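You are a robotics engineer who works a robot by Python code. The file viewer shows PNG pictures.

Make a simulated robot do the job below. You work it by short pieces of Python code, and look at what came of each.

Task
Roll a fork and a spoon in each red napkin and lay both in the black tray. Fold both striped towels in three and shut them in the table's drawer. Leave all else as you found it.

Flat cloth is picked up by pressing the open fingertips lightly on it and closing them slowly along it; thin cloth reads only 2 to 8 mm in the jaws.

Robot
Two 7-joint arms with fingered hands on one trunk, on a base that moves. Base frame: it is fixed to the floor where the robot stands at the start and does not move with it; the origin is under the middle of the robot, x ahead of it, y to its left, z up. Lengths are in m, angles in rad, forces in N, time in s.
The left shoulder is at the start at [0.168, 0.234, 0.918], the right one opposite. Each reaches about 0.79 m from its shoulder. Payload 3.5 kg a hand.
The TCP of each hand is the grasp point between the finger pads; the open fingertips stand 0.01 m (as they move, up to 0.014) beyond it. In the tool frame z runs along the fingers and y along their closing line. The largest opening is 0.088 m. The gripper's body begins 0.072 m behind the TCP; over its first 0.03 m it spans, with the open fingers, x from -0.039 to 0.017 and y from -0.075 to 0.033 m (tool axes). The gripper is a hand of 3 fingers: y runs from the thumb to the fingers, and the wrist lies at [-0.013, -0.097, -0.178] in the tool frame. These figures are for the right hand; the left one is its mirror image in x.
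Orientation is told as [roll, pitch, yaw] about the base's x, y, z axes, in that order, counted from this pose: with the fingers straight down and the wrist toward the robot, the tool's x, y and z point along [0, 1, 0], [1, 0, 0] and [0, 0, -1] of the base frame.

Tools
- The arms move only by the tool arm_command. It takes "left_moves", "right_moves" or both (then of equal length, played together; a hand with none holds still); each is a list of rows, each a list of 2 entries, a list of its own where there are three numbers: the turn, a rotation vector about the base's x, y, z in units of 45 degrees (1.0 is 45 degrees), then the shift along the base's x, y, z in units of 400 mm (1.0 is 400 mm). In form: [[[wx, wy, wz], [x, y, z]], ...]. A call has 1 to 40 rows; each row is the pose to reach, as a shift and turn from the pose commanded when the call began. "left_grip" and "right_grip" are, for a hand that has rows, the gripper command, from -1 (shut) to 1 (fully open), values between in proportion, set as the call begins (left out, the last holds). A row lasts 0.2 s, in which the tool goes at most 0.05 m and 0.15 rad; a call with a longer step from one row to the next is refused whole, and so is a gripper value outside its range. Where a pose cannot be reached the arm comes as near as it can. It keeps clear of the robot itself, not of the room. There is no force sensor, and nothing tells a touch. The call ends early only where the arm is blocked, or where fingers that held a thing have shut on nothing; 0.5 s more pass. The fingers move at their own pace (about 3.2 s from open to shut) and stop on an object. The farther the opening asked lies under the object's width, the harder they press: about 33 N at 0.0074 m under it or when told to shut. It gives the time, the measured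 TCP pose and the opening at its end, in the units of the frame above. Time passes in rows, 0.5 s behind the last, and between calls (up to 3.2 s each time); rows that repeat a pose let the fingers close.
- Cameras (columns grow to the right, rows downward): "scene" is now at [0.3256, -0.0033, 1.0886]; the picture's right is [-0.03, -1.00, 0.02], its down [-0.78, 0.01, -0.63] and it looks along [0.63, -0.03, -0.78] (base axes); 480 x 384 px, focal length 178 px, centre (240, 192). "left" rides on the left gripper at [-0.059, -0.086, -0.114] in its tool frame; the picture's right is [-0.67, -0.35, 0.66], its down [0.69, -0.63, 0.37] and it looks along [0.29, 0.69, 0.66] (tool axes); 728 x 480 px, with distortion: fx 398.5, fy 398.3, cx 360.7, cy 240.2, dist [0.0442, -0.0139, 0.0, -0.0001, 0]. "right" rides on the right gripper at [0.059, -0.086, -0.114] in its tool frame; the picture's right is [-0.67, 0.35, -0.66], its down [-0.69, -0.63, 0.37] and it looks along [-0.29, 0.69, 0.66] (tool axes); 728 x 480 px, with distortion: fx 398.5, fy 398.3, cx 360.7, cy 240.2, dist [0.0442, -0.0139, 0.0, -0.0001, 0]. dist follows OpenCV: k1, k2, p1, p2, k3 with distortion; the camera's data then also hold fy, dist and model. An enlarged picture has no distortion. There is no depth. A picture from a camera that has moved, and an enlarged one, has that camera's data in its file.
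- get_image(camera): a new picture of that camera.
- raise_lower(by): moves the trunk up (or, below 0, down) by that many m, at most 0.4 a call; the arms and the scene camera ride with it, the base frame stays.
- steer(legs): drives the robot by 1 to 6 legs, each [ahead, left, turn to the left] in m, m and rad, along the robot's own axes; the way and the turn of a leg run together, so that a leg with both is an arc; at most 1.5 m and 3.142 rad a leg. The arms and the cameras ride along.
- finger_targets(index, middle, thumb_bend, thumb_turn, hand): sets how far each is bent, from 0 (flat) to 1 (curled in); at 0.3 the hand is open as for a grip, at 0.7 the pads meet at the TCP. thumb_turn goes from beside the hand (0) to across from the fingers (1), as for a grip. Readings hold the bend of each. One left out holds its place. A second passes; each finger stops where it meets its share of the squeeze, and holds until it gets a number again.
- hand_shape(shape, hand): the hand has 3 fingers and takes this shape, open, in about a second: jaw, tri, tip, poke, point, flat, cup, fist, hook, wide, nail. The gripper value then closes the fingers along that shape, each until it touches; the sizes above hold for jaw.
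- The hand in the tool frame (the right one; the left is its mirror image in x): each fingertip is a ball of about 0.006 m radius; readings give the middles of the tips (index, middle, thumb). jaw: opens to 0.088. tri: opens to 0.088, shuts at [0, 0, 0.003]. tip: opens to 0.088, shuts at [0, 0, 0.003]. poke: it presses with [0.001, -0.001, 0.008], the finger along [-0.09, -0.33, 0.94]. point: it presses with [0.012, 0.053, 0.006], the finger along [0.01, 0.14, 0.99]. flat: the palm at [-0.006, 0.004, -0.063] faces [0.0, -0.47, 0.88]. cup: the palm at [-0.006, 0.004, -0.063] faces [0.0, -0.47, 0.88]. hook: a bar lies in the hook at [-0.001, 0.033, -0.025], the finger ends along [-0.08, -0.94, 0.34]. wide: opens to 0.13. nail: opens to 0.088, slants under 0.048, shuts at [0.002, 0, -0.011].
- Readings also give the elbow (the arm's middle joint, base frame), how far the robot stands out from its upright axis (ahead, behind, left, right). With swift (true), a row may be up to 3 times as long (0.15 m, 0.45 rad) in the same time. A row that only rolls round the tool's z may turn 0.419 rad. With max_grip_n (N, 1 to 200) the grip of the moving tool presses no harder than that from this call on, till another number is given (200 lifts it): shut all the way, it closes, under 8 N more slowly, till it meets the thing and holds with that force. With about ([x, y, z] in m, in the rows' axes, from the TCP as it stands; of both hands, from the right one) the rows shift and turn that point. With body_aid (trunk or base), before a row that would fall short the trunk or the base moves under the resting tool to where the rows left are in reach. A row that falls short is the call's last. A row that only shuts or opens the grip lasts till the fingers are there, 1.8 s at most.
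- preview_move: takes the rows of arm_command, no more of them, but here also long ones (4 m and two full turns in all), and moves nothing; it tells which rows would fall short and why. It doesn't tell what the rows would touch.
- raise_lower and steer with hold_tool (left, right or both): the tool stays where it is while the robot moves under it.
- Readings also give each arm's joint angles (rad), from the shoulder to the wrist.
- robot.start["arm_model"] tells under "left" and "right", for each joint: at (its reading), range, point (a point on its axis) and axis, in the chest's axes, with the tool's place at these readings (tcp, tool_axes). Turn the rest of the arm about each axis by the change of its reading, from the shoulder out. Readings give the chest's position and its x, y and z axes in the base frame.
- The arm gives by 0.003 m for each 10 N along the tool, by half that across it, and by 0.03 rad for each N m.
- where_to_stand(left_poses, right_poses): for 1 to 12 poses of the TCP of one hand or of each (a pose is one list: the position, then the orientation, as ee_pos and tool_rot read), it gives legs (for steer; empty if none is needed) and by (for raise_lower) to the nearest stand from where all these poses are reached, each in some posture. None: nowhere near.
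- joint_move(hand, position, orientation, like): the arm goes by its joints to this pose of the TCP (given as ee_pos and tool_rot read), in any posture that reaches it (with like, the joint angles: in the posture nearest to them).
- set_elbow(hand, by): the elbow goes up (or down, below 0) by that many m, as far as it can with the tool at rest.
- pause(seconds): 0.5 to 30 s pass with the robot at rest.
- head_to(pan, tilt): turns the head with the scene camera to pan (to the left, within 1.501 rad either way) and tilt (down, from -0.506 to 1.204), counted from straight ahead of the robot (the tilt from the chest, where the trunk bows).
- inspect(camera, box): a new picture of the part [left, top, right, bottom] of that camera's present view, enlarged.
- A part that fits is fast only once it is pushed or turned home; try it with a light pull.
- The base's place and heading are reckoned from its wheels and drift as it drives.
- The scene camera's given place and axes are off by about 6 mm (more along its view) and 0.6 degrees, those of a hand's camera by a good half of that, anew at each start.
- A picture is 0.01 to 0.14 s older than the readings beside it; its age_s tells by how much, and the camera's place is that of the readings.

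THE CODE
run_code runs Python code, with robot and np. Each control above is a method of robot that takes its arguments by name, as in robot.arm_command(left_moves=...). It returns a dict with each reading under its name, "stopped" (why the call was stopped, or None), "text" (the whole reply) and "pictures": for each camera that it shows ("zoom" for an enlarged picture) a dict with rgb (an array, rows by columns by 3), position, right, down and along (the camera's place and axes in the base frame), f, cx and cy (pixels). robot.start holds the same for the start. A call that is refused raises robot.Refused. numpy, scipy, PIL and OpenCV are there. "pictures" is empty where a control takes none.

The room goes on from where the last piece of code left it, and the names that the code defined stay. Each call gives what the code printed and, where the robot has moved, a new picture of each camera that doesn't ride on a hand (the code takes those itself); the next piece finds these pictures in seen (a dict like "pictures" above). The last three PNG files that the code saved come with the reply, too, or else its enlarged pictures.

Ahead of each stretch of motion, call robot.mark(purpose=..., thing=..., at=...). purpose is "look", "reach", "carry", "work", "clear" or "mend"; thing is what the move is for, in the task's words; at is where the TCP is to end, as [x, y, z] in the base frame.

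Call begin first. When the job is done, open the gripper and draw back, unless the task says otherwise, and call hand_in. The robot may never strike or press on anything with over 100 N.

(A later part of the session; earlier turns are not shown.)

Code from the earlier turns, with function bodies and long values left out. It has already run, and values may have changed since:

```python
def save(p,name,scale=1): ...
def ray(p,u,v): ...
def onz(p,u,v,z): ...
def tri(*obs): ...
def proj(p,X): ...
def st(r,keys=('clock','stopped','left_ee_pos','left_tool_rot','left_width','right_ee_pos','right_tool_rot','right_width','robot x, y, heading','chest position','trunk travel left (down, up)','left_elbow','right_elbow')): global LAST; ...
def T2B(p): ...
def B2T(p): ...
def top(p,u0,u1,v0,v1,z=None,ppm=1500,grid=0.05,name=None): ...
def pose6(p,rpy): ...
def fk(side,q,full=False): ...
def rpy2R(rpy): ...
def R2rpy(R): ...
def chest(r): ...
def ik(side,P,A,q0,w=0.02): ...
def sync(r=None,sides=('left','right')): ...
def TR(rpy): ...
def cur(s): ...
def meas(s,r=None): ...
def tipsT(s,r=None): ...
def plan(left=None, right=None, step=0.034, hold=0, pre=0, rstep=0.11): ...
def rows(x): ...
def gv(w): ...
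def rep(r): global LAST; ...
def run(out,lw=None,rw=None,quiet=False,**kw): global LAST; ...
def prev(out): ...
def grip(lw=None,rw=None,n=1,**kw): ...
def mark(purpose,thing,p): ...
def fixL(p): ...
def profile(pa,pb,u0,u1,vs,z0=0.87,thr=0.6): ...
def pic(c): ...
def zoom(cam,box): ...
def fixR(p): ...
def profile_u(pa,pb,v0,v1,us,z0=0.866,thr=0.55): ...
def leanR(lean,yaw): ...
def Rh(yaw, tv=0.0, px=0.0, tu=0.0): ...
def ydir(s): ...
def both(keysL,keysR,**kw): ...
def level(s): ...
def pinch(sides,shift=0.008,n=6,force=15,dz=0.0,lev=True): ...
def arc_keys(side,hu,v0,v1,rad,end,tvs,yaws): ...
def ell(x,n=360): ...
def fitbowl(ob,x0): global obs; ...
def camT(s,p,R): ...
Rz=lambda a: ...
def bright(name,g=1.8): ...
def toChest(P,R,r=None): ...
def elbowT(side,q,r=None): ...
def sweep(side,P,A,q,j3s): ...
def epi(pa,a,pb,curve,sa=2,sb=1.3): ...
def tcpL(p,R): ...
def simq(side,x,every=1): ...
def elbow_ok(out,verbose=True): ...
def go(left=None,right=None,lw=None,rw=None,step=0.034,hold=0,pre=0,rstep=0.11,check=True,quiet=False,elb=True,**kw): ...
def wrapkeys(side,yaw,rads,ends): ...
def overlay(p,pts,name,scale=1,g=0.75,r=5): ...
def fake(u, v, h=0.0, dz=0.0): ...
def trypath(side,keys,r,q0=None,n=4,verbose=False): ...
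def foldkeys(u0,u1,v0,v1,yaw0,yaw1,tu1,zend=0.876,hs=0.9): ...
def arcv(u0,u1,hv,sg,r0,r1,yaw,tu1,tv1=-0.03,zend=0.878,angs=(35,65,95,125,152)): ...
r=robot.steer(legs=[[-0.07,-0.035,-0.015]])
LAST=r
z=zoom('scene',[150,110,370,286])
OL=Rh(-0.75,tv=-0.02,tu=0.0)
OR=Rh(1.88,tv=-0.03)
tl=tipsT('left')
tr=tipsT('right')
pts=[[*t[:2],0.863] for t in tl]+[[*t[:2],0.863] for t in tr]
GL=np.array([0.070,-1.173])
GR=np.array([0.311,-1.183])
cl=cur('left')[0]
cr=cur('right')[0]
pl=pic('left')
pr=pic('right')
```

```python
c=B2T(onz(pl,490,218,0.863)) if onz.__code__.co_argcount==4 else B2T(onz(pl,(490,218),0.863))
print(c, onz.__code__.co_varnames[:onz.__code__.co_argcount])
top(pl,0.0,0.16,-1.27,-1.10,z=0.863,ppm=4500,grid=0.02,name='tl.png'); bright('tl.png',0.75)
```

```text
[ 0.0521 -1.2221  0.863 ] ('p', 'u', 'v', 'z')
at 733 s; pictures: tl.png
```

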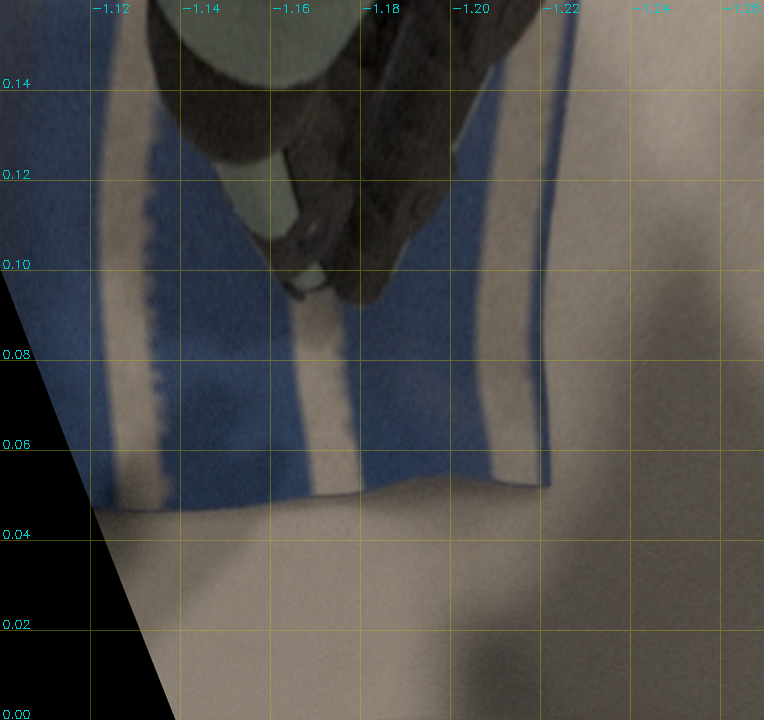

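```python
GL=np.array([0.088,-1.200]); OL=Rh(-0.08,tv=0.03,tu=-0.03)
go(left=[([*GL,0.888],OL)],lw=0.042,hold=2,quiet=True)
go(left=[([*GL,0.867],OL)],step=0.014,quiet=True)
print(tipsT('left'))
pinch(['left'],shift=0.002,force=15,n=7,lev=False)
cl=cur('left')[0]
try:
    go(left=[([cl[0],cl[1]+0.006,0.897],OL)],step=0.012)
except Exception as e: print(e)
print(LAST['left_fingertips'],LAST['right_fingertips'])
pl=pic('left'); pr=pic('right')
overlay(pl,[],'l.png'); overlay(pr,[],'r.png')
```

```text
9 rows: every row is in reach
2 rows: every row is in reach
[[ 0.1145 -1.207   0.8667]
 [ 0.1151 -1.1937  0.867 ]
 [ 0.0609 -1.1982  0.8691]]
t 739.6 stopped None 
  left: [ 0.0905 -1.1995  0.8712] [-0.031  0.021 -0.078] w=0.0 err=[0.3946 0.7148 4.2   ] 
  right: [ 0.3065 -1.175   0.8977] [-0.026  0.01   1.878] w=0.0 err=[-1.2912  0.017   0.7   ]
  NOTE ["left joints allow a turn about the tool's z of: [2.793, -0.349]"]
left [[-0.0067, 0.0088, 0.0042], [0.009, 0.0049, 0.004], [-0.001, -0.0031, 0.0036]] [0.67, 0.7, 0.7, 1.0]
3 rows: every row is in reach
left elbow clearance 0.144 at [ 0.066 -0.893  1.07 ] end q [ 1.73  0.08 -1.32  1.66  1.56 -2.07  2.52] min|j6| 2.04
t 740.6 stopped None 
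  left: [ 0.0902 -1.1937  0.8973] [-0.031  0.026 -0.08 ] w=0.0 err=[0.1831 0.4545 0.3   ] 
  right: [ 0.3073 -1.1751  0.898 ] [-0.026  0.01   1.878] w=0.0 err=[-0.4912  0.017   1.    ]
  NOTE ["left joints allow a turn about the tool's z of: [2.967, -0.349]"]
  elbows [ 0.07  -0.889  1.088] [ 0.07  -1.361  1.073]
[[-0.0067, 0.0088, 0.0042], [0.009, 0.0049, 0.004], [-0.0017, -0.0021, 0.0024]] [[0.0058, 0.0024, 0.0034], [-0.01, -0.0017, 0.0027], [0.0005, -0.0083, 0.0033]]
at 741 s; pictures: scene, l.png, r.png
```

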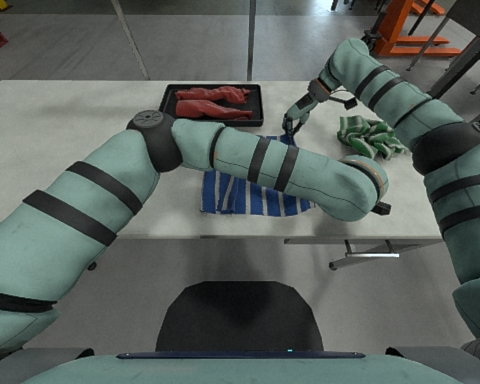

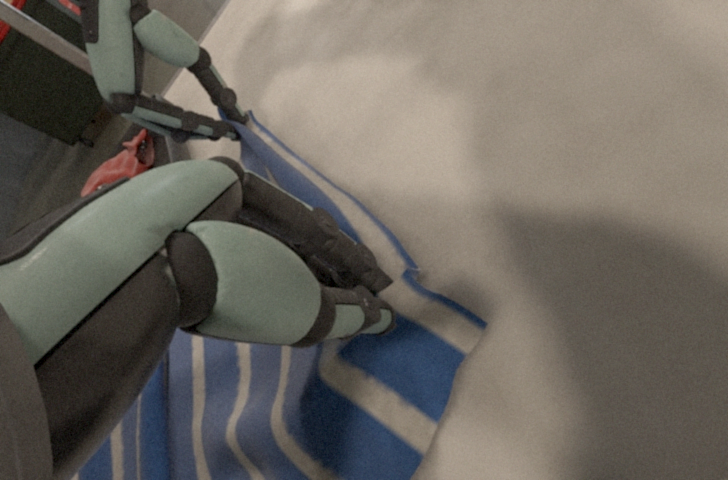

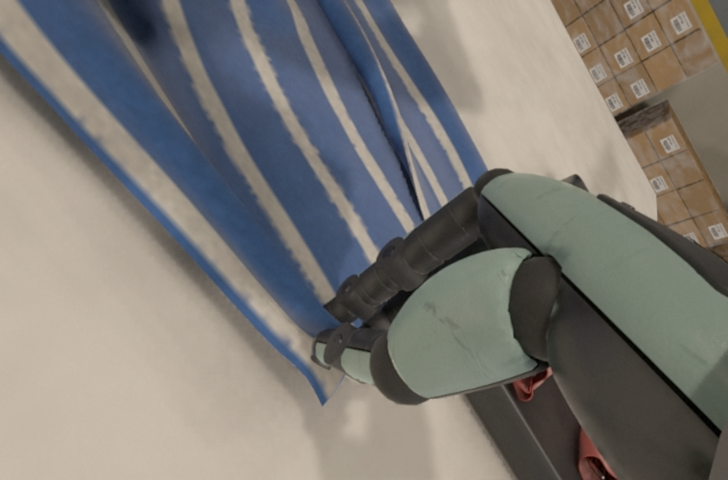

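```python
def pairkeys(keys,sp):
    KL=[];KR=[]
    for (mu,mv,z,th,yl,yr,tv) in keys:
        d=np.array([np.cos(np.radians(th)),np.sin(np.radians(th))])*sp/2
        KL.append(([mu-d[0],mv-d[1],z],Rh(yl,tv=tv))); KR.append(([mu+d[0],mv+d[1],z],Rh(yr,tv=tv)))
    return KL,KR
KL,KR=pairkeys([(0.195,-1.14,0.98,0,-0.2,1.8,0),(0.19,-1.08,1.10,-20,-0.5,1.5,-0.1),(0.20,-1.04,1.22,-55,-0.95,1.15,-0.25),(0.23,-1.02,1.345,-90,-1.4,0.8,-0.4)],0.216)
mark('mend','striped towel',KR[-1][0])
go(left=KL,right=KR,step=0.03)
ps=pic('scene'); pl=pic('left'); pr=pic('right')
save(ps,'s.png',2); overlay(pl,[],'l.png'); overlay(pr,[],'r.png')
print(LAST['left_fingertips'],LAST['right_fingertips'])
```

```text
20 rows: every row is in reach
left elbow clearance 0.172 at [ 0.075 -0.879  1.098] end q [ 2.04  0.61 -0.14  1.06  2.33 -2.59  0.43] min|j6| 2.1
right elbow clearance 0.154 at [ 0.074 -1.355  1.08 ] end q [ 2.31  1.11 -1.1   1.41  2.2  -1.6   0.57] min|j6| 1.54
t 745.2 stopped None 
  left: [ 0.2293 -0.9114  1.3456] [ 0.391 -0.065 -1.42 ] w=0.0 err=[-0.7216  0.4913  0.6   ] 
  right: [ 0.2295 -1.126   1.3463] [-0.291 -0.274  0.84 ] w=0.0 err=[-0.7068  1.9646  1.3   ]
  NOTE ["left joints allow a turn about the tool's z of: [0.524, -2.793]", "right joints allow a turn about the tool's z of: [2.094, -1.047]"]
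  elbows [ 0.053 -0.732  1.254] [-0.015 -1.392  1.307]
[[-0.0062, 0.0071, 0.0037], [0.009, 0.0049, 0.004], [-0.0017, -0.0021, 0.0024]] [[0.0047, 0.0033, 0.0041], [-0.01, -0.0017, 0.0027], [0.0005, -0.0083, 0.0033]]
at 746 s; pictures: scene, s.png, l.png, r.png
```

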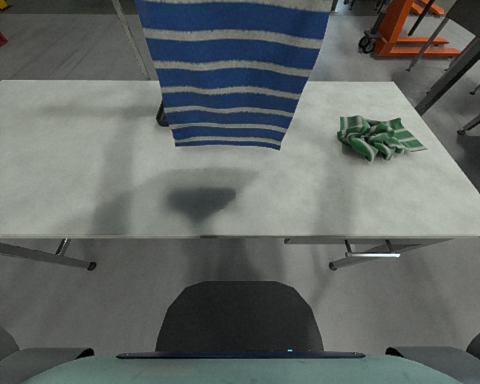

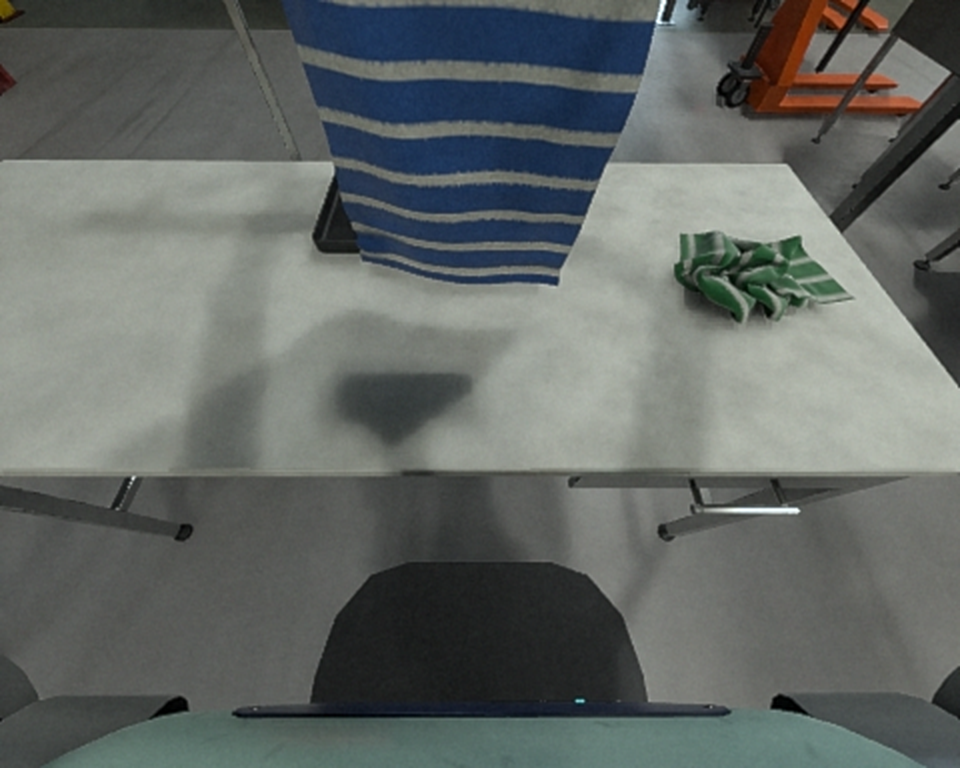

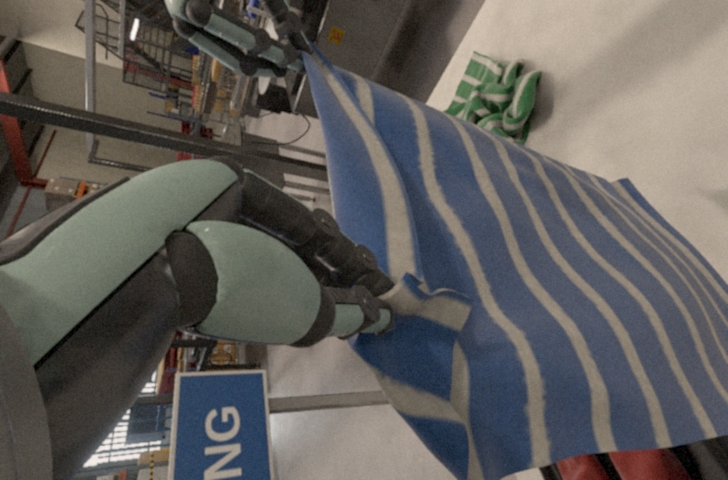

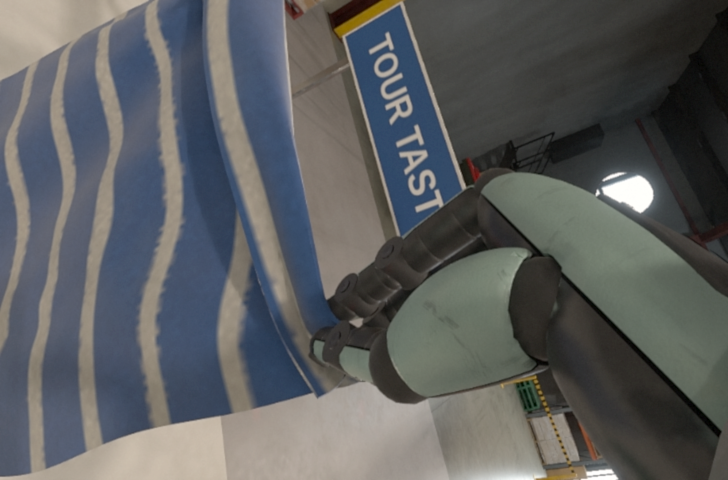

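```python
ps=pic('scene'); pl=pic('left'); pr=pic('right')
z=zoom('scene',[140,60,340,220]); save(z,'z.png',2)
overlay(pl,[],'l.png')
print(B2T(ps['position']))
def onu(p,x,y,u):
    o=B2T(p['position']); q=B2T(onz(p,x,y,0.5)); d=q-o
    return o+d*(u-o[0])/d[0]
```

```text
[-0.1292 -1.0186  1.2852]
at 748 s; pictures: z.png, l.png
```

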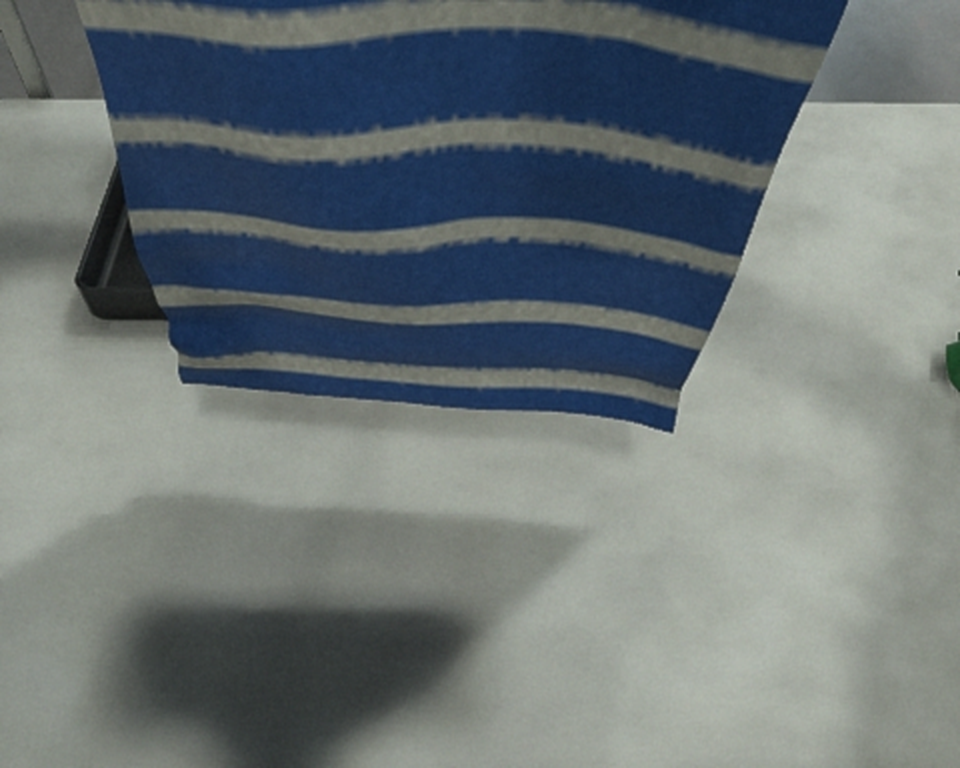

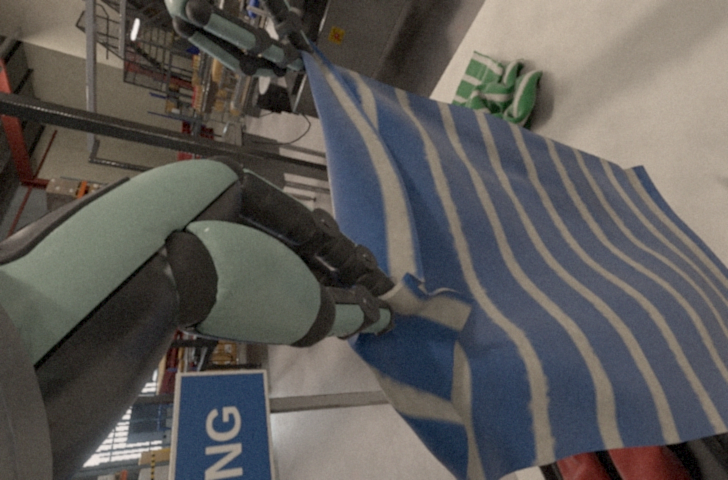

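```python
for u in (0.21,0.23,0.25):
    print(u,onu(z,90,191,u),onu(z,336.5,216,u))
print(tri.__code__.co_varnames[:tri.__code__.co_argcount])
def tri2(pa,a,pb,b):
    oa=B2T(pa['position']); da=B2T(onz(pa,*a,pa['position'][2]-0.3))-oa; da/=np.linalg.norm(da)
    ob=B2T(pb['position']); db=B2T(onz(pb,*b,pb['position'][2]-0.3))-ob; db/=np.linalg.norm(db)
    t=np.linalg.lstsq(np.c_[da,-db],ob-oa,rcond=None)[0]
    A=oa+t[0]*da; B=ob+t[1]*db
    return (A+B)/2,np.linalg.norm(A-B)
print(tri2(z,(336.5,216),pl,(641,166)))
```

```text
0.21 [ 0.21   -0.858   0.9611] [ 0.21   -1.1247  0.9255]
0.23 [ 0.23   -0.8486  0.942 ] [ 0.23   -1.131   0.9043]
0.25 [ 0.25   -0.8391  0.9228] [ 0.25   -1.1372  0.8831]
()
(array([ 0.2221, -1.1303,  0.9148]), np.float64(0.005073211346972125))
at 748 s; pictures: none, as the robot has not moved
```

```python
def hold2(keys,vl,vr):
    return [([u,vl,z],Rh(yl,tv=tv)) for (u,z,yl,yr,tv) in keys],[([u,vr,z],Rh(yr,tv=tv)) for (u,z,yl,yr,tv) in keys]
VL,VR=-0.925,-1.141
mark('work','striped towel',[0.145,VR,0.878])
KL,KR=hold2([(0.272,1.322,-1.4,0.8,-0.4),(0.245,1.295,-1.4,0.8,-0.37),(0.195,1.26,-1.42,0.8,-0.3),(0.135,1.195,-1.45,0.85,-0.18),(0.085,1.135,-1.5,0.9,-0.08)],VL,VR)
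go(left=KL,right=KR,step=0.016)
ps=pic('scene'); pl=pic('left'); pr=pic('right')
save(ps,'s.png',2); overlay(pl,[],'l.png'); overlay(pr,[],'r.png')
```

```text
20 rows: every row is in reach
left elbow clearance 0.176 at [ 0.048 -0.635  1.102] end q [ 1.45  0.86 -0.3   2.04  2.56 -2.12  0.72] min|j6| 2.12
right elbow clearance 0.324 at [-0.071 -1.489  1.243] end q [ 2.03  1.51 -1.11  2.27  2.26 -1.33  0.82] min|j6| 1.33
t 752.2 stopped None 
  left: [ 0.0854 -0.9243  1.1366] [ 0.084 -0.01  -1.504] w=0.0 err=[0.329  0.7437 1.6   ] 
  right: [ 0.0846 -1.14    1.1364] [-0.07  -0.052  0.897] w=0.0 err=[-0.5563  0.917   1.4   ]
  NOTE ["left joints allow a turn about the tool's z of: [0.524, -2.443]", "right joints allow a turn about the tool's z of: [1.92, -0.873]"]
  elbows [ 0.051 -0.636  1.102] [-0.071 -1.489  1.245]
at 753 s; pictures: scene, s.png, l.png, r.png
```

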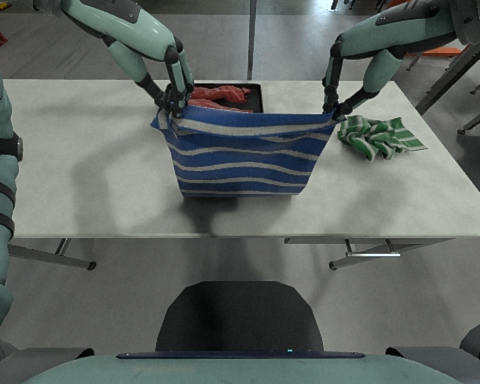

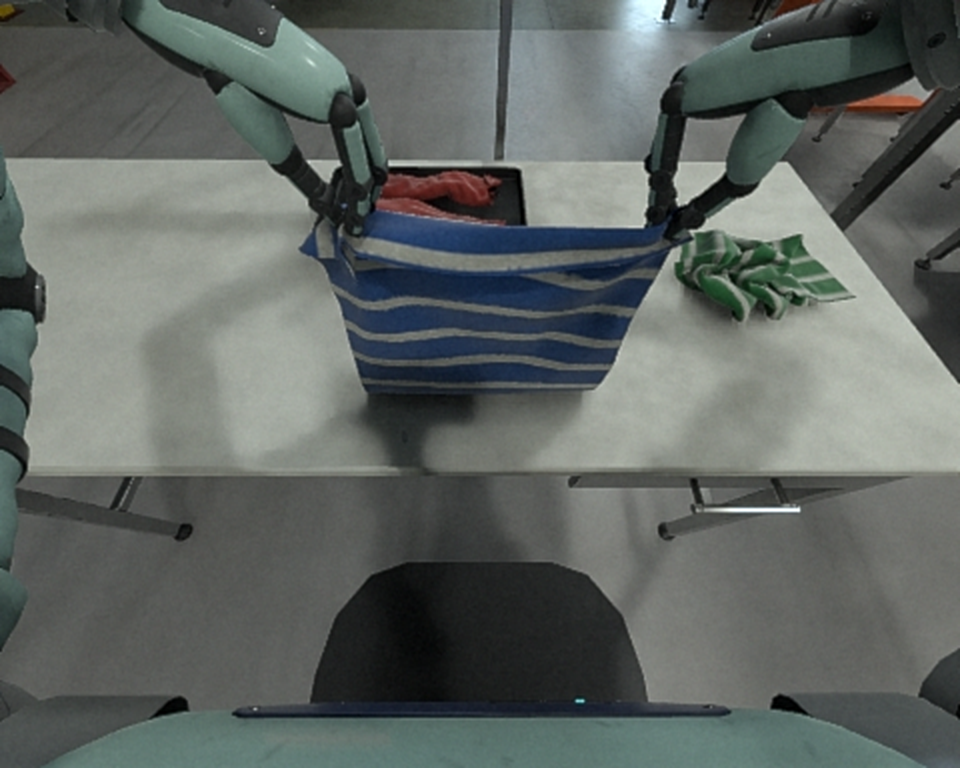

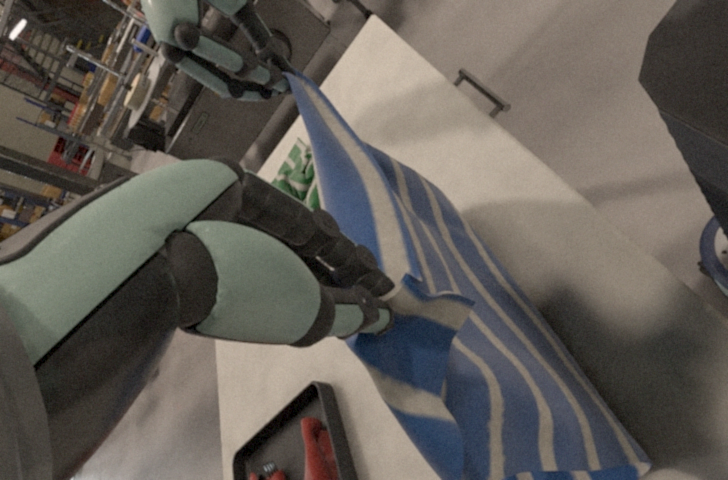

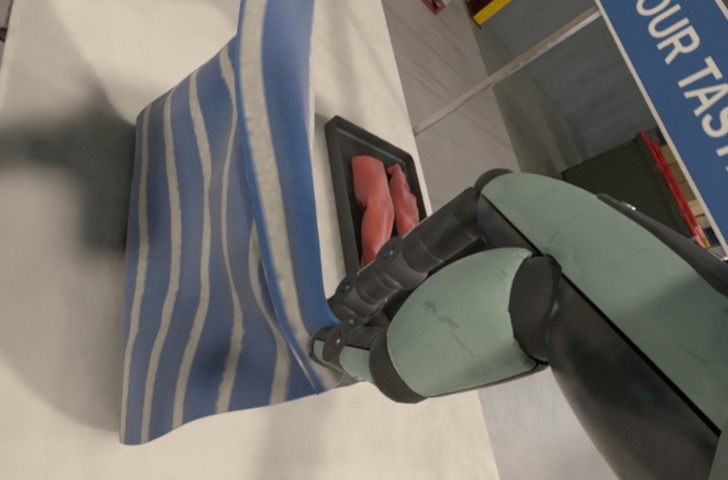

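```python
KL,KR=hold2([(0.125,1.112,-1.5,0.85,-0.06),(0.18,1.068,-1.52,0.8,-0.03),(0.225,1.018,-1.55,0.7,0.0),(0.252,0.98,-1.57,0.6,0.0)],VL,VR)
go(left=KL,right=KR,step=0.016)
ps=pic('scene'); pl=pic('left'); pr=pic('right')
z=zoom('scene',[150,90,350,250]); save(z,'z.png',2); overlay(pl,[],'l.png'); overlay(pr,[],'r.png')
```

```text
15 rows: every row is in reach
left elbow clearance 0.068 at [ 0.057 -0.715  0.994] end q [ 1.23  0.48 -0.23  1.4   2.16 -2.29  0.1 ] min|j6| 2.16
right elbow clearance 0.241 at [ 0.018 -1.444  1.167] end q [ 1.7   1.17 -1.32  1.87  1.71 -1.13  0.9 ] min|j6| 1.13
t 756.7 stopped None 
  left: [ 0.2519 -0.9246  0.9797] [ 0.002 -0.003 -1.572] w=0.0 err=[-0.168  0.381 -0.3  ] 
  right: [ 0.2518 -1.1403  0.9802] [0.003 0.    0.601] w=0.0 err=[-0.2532  0.6543  0.2   ]
  NOTE ["left joints allow a turn about the tool's z of: [0.698, -3.142]", "right joints allow a turn about the tool's z of: [2.094, -1.571]"]
  elbows [ 0.056 -0.715  0.992] [ 0.017 -1.445  1.174]
at 757 s; pictures: scene, z.png, l.png, r.png
```

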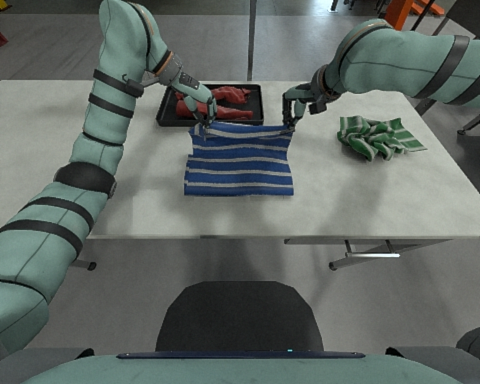

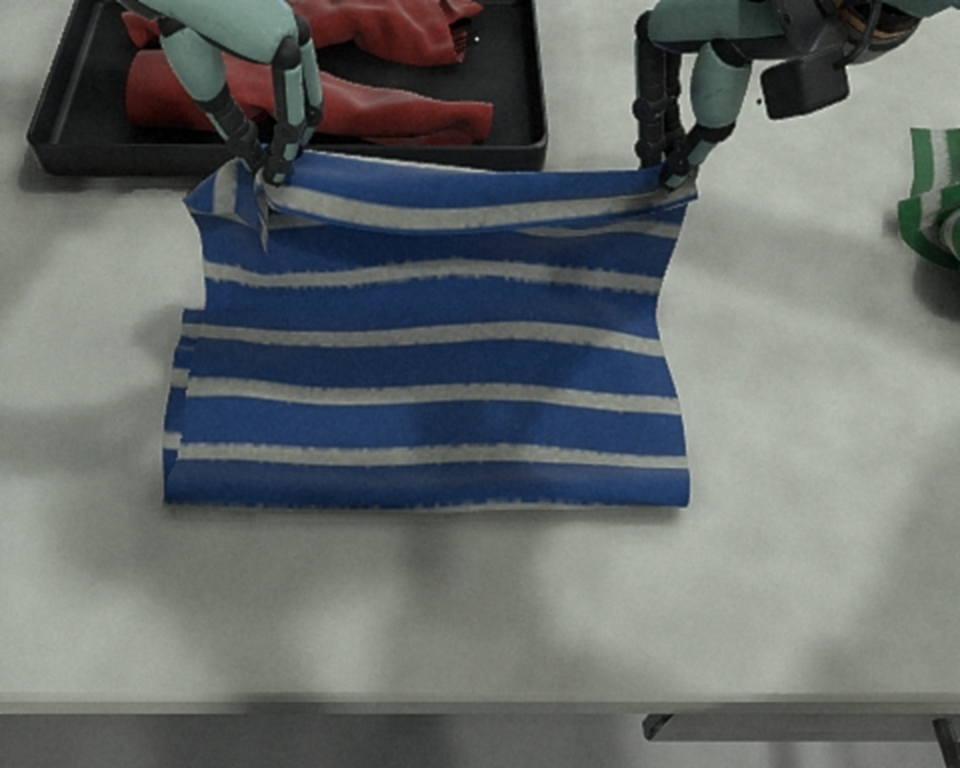

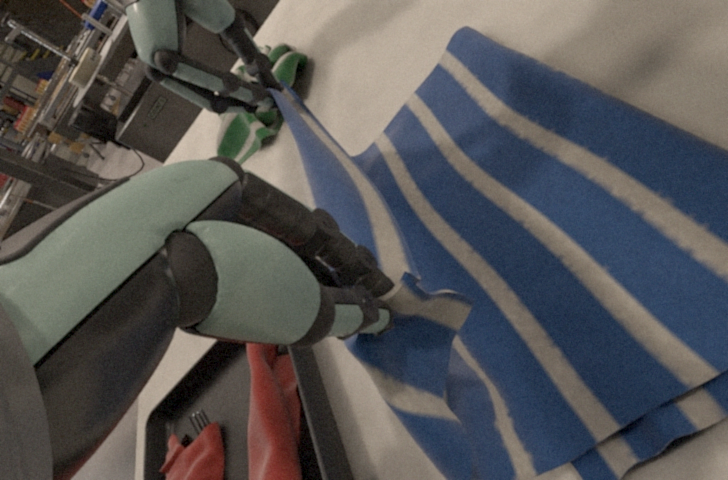

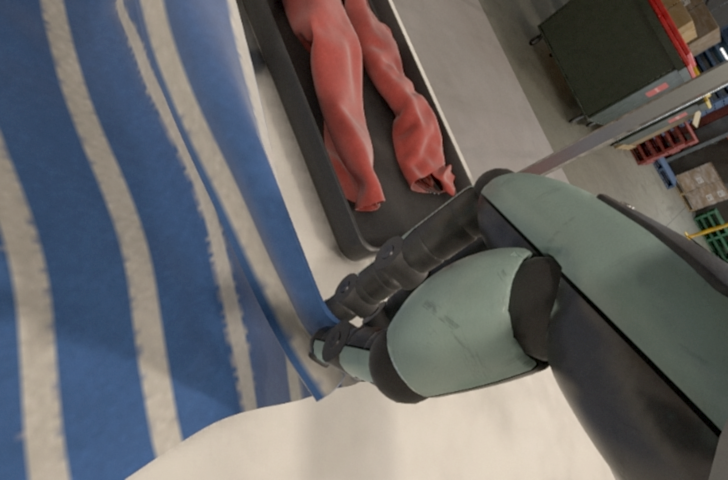

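```python
top(z,0.05,0.33,-1.2,-0.82,z=0.865,ppm=2500,grid=0.02,name='t.png'); bright('t.png',0.75)
top(pl,0.05,0.33,-1.2,-0.82,z=0.865,ppm=2500,grid=0.02,name='tl.png'); bright('tl.png',0.75)
```

```text
at 757 s; pictures: t.png, tl.png
```

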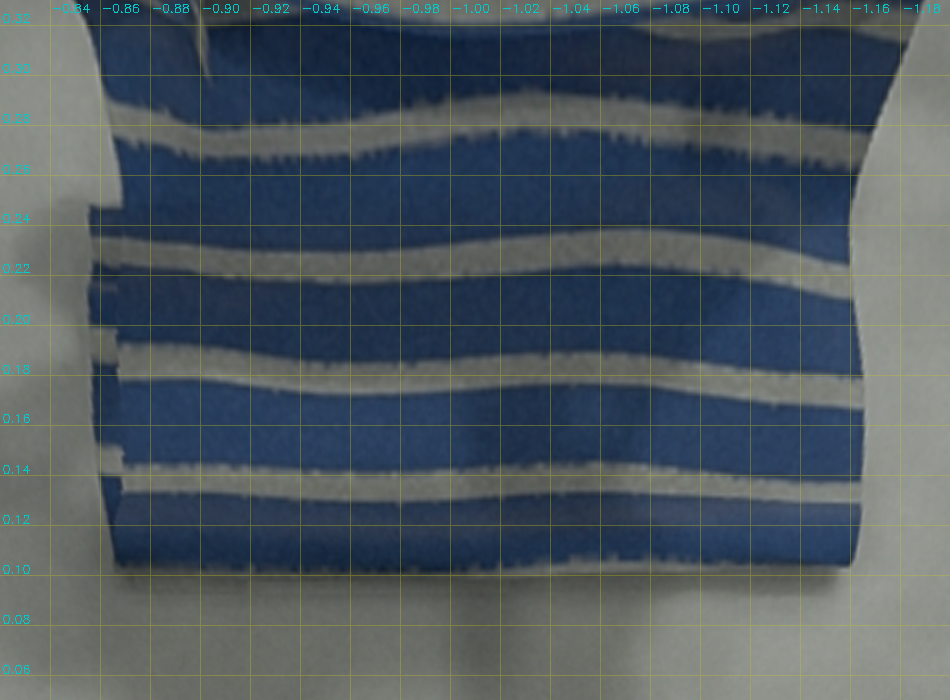

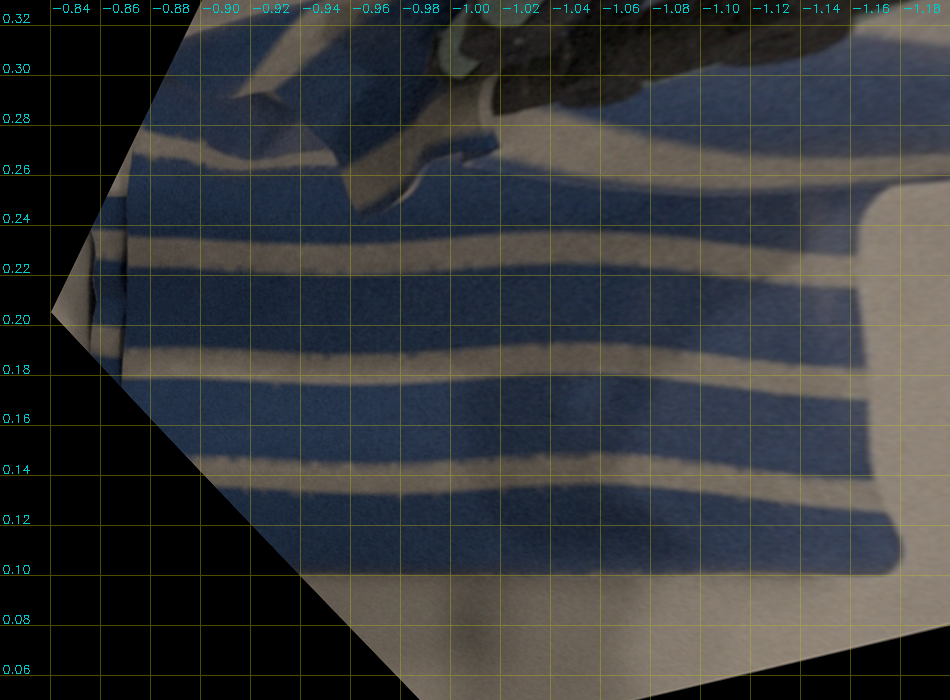

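```python
KL,KR=hold2([(0.228,0.96,-1.57,0.6,0.0),(0.192,0.926,-1.57,0.6,0.0),(0.167,0.897,-1.57,0.6,0.0),(0.153,0.879,-1.57,0.6,0.0)],VL+0.003,VR+0.003)
o=plan(left=KL,right=KR,step=0.016); prev(o); print(elbow_ok(o))
```

```text
9 rows: every row is in reach
left elbow clearance -0.028 at [-0.025 -0.69   0.889] end q [ 0.8   0.44 -0.23  1.89  2.02 -2.25  0.16] min|j6| 2.25
right elbow clearance 0.197 at [ 0.001 -1.471  1.123] end q [ 1.47  1.23 -1.4   2.27  1.21 -1.1   1.32] min|j6| 1.08
False
at 757 s; pictures: scene
```

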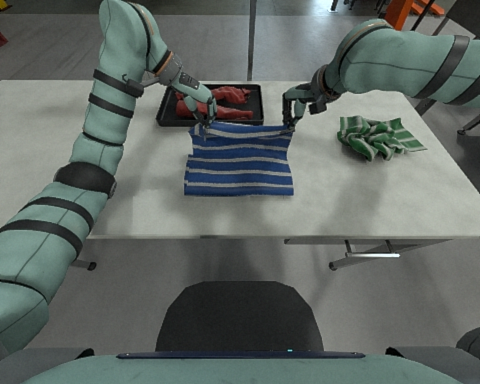

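```python
r=robot.set_elbow(hand='left',by=0.14); LAST=r; print(r['stopped'],r['left_joint angles'],B2T(r['left_elbow']),meas('left'),cur('left'))
KL,KR=hold2([(0.228,0.96,-1.57,0.6,0.0),(0.192,0.926,-1.57,0.6,0.0),(0.167,0.897,-1.57,0.6,0.0),(0.153,0.879,-1.57,0.6,0.0)],VL+0.003,VR+0.003)
go(left=KL,right=KR,step=0.016)
ps=pic('scene'); pl=pic('left'); pr=pic('right')
z=zoom('scene',[150,100,350,260]); save(z,'z.png',2); overlay(pl,[],'l.png'); overlay(pr,[],'r.png')
```

```text
None [1.606, 0.951, -1.138, 1.454, 2.456, -1.414, -0.391] [ 0.0489 -0.6343  1.131 ] (array([ 0.2518, -0.9245,  0.98  ]), array([ 0.   ,  0.   , -1.572])) (array([ 0.252, -0.925,  0.98 ]), array([ 0.  ,  0.  , -1.57]))
9 rows: every row is in reach
left elbow clearance 0.159 at [ 0.012 -0.584  1.085] end q [ 1.36  1.09 -1.19  1.91  2.11 -1.08 -0.31] min|j6| 1.08
right elbow clearance 0.197 at [ 0.    -1.471  1.123] end q [ 1.47  1.23 -1.39  2.27  1.21 -1.1   1.32] min|j6| 1.08
t 760.7 stopped None 
  left: [ 0.1524 -0.9209  0.8795] [ 0.002 -0.002 -1.572] w=0.0 err=[-0.6776  1.0607  0.5   ] 
  right: [ 0.152  -1.1365  0.8797] [ 0.002 -0.002  0.602] w=0.0 err=[-1.1629  1.334   0.7   ]
  NOTE ["left joints allow a turn about the tool's z of: [1.396, -2.094]", "right joints allow a turn about the tool's z of: [1.047, -2.269]"]
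  elbows [ 0.01 -0.58  1.09] [-0.    -1.471  1.125]
at 761 s; pictures: scene, z.png, l.png, r.png
```

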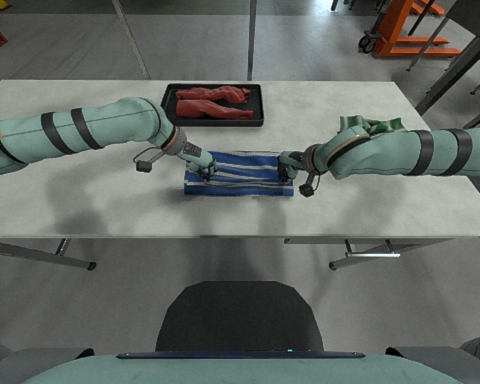

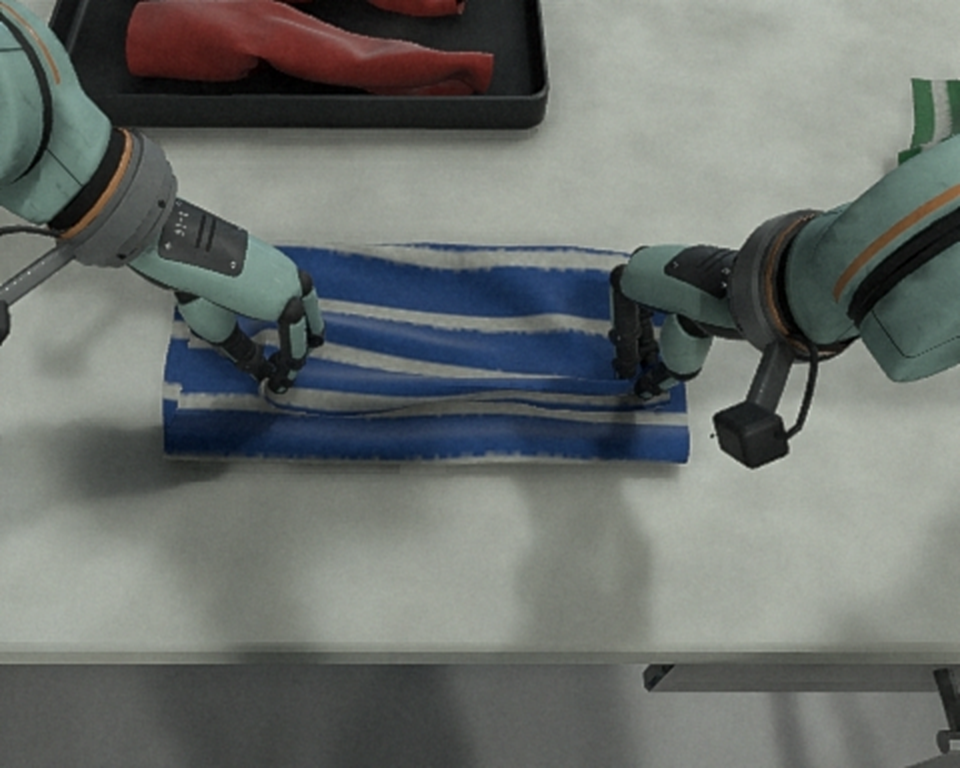

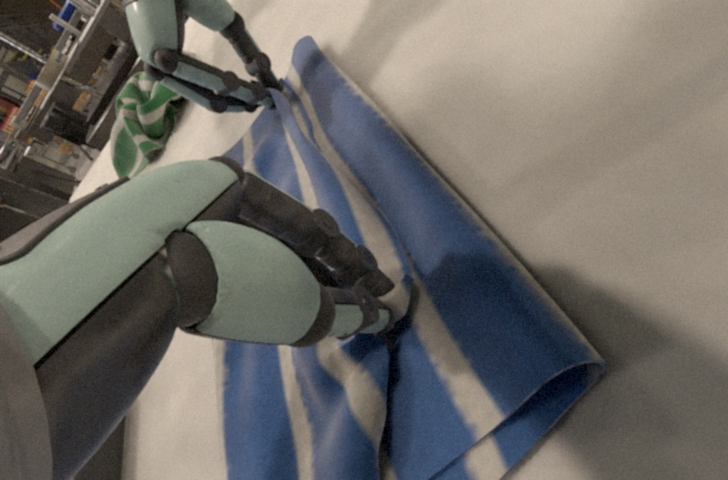

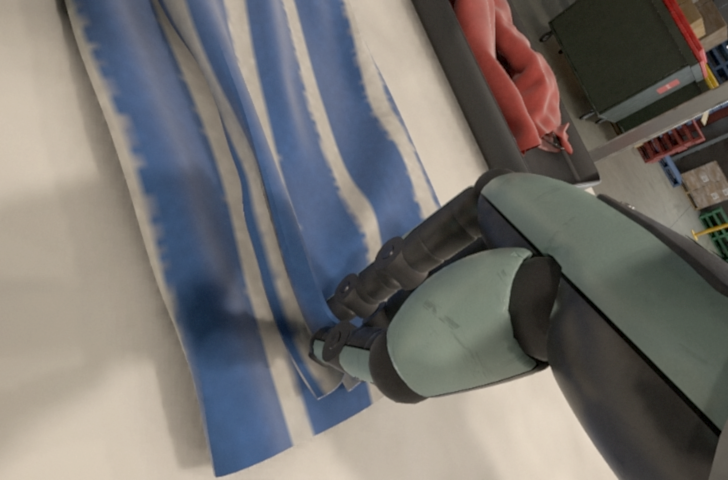

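```python
vl,vr=VL+0.003,VR+0.003
go(left=[([0.140,vl+0.010,0.903],Rh(-1.57)),([0.124,vl+0.018,0.905],Rh(-1.57)),([0.134,vl+0.002,0.879],Rh(-1.57))],
   right=[([0.140,vr+0.010,0.895],Rh(0.6)),([0.124,vr+0.018,0.895],Rh(0.6)),([0.134,vr+0.002,0.879],Rh(0.6))],step=0.012,quiet=True)
ps=pic('scene'); pl=pic('left'); pr=pic('right')
z=zoom('scene',[150,100,350,260]); save(z,'z.png',2); overlay(pl,[],'l.png'); overlay(pr,[],'r.png')
```

```text
7 rows: every row is in reach
at 763 s; pictures: scene, z.png, l.png, r.png
```

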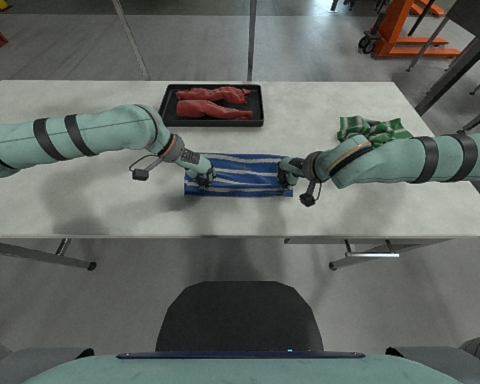

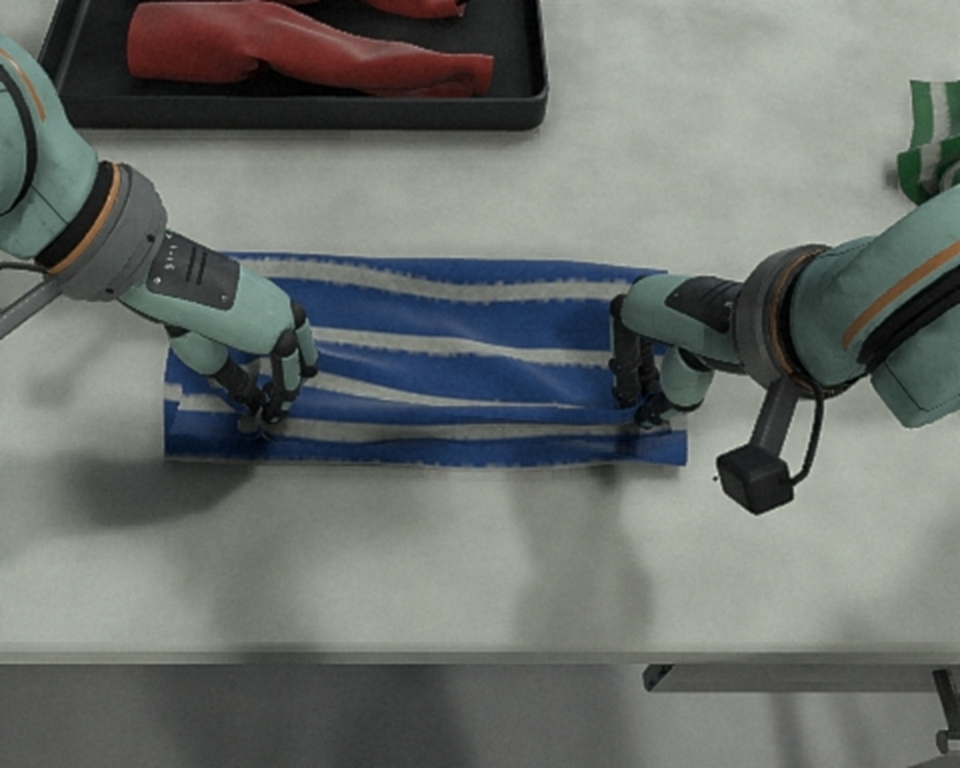

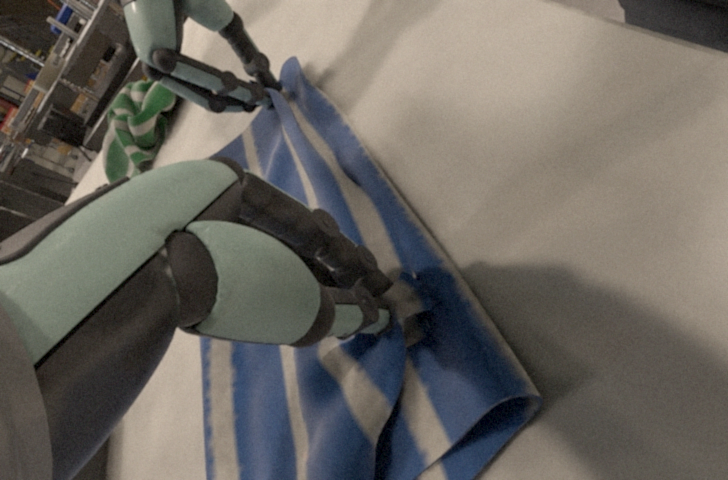

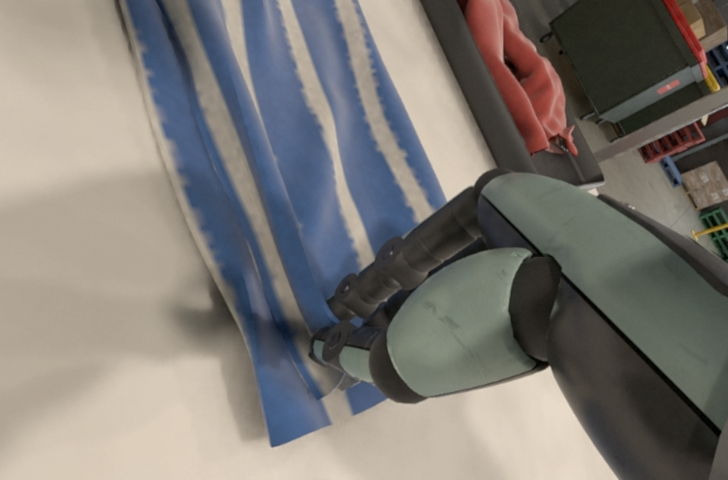

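```python
mark('clear','striped towel',[0.18,-1.22,0.96])
grip(lw=0.035,rw=0.035,n=5)
go(left=[([0.136,vl+0.004,0.905],Rh(-1.57)),([0.16,vl+0.03,0.95],Rh(-1.45))],right=[([0.136,vr,0.905],Rh(0.6)),([0.18,vr-0.05,0.955],Rh(0.9))],step=0.03,quiet=True)
ps=pic('scene'); pl=pic('left'); pr=pic('right')
z=zoom('scene',[165,120,315,240]); save(z,'z.png',2); overlay(pl,[],'l.png'); overlay(pr,[],'r.png')
```

```text
t 765.4 stopped None 
  left: [ 0.1337 -0.9189  0.8795] [ 0.    -0.002 -1.572] w=0.0331 err=[-0.3736  1.0541  0.5   ] 
  right: [ 0.1338 -1.1362  0.8797] [ 0.002 -0.     0.602] w=0.0343 err=[-0.1589 -0.1726  0.7   ]
  NOTE ["left joints allow a turn about the tool's z of: [1.571, -1.92]", "right joints allow a turn about the tool's z of: [1.047, -2.443]"]
4 rows: every row is in reach
at 767 s; pictures: scene, z.png, l.png, r.png
```

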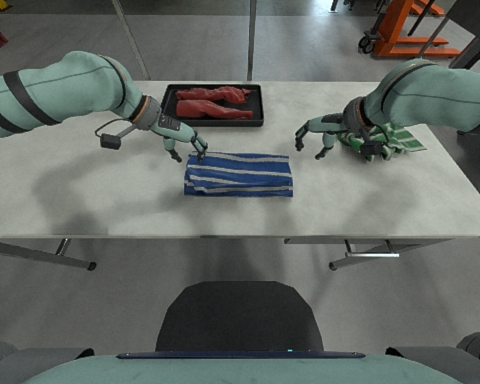

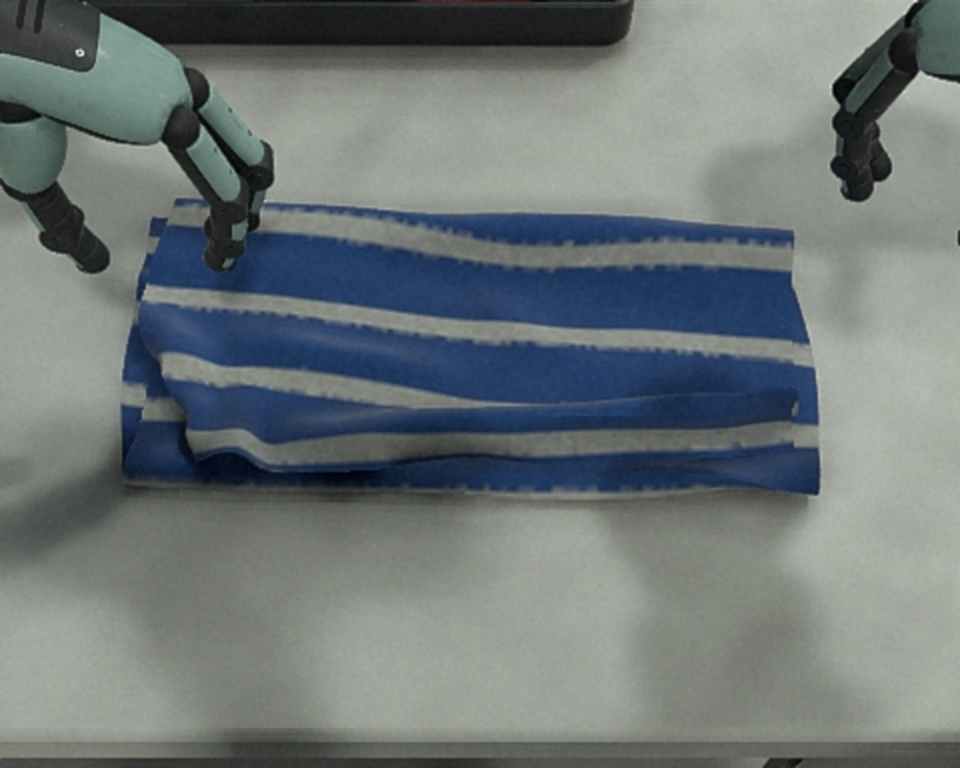

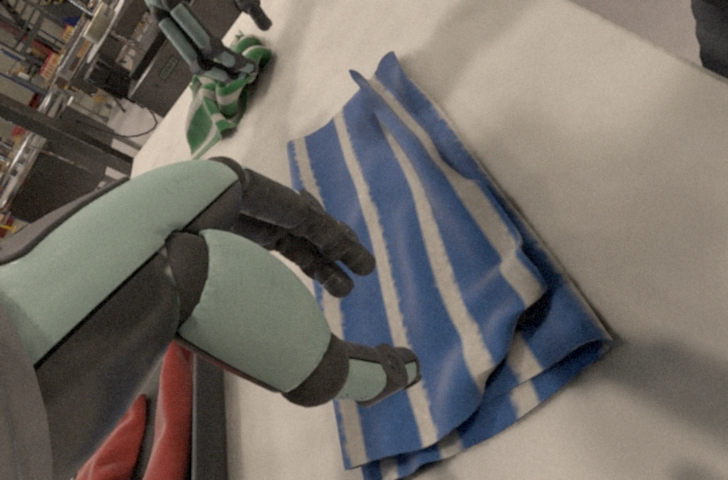

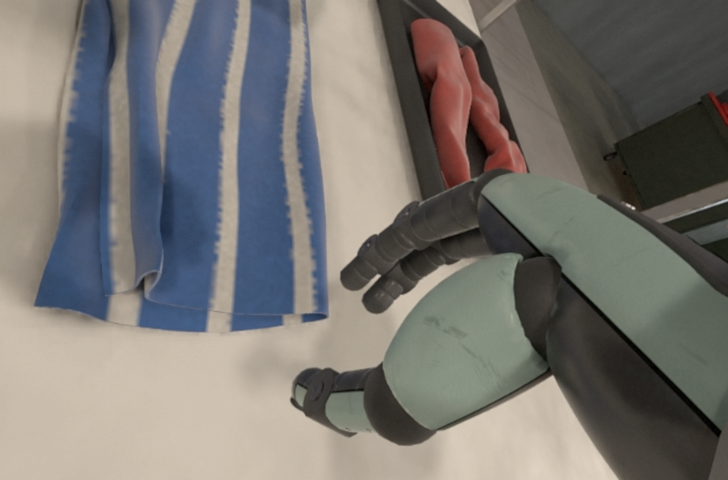

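```python
for px in [(460,132),(408,70),(375,55),(332,266),(93,266)]:
    print(px,B2T(onz(ps,*px,0.0)))
for px in [(396,82),(479,190)]: print(px,B2T(onz(ps,*px,0.861)))
z=zoom('scene',[320,0,480,200]); save(z,'z.png',2); bright('z.png',0.7)
zl=zoom('left',[0,0,330,220]); save(zl,'zl.png',1); bright('zl.png',0.7)
```

```text
(460, 132) [ 1.3458 -3.2844  0.    ]
(408, 70) [ 2.5724 -3.3167  0.    ]
(375, 55) [ 3.0006 -3.0218  0.    ]
(332, 266) [ 0.0433 -1.6354  0.    ]
(93, 266) [ 0.0324 -0.0293  0.    ]
(396, 82) [ 0.6639 -1.6805  0.861 ]
(479, 190) [ 0.1265 -1.6787  0.861 ]
at 767 s; pictures: z.png, zl.png
```

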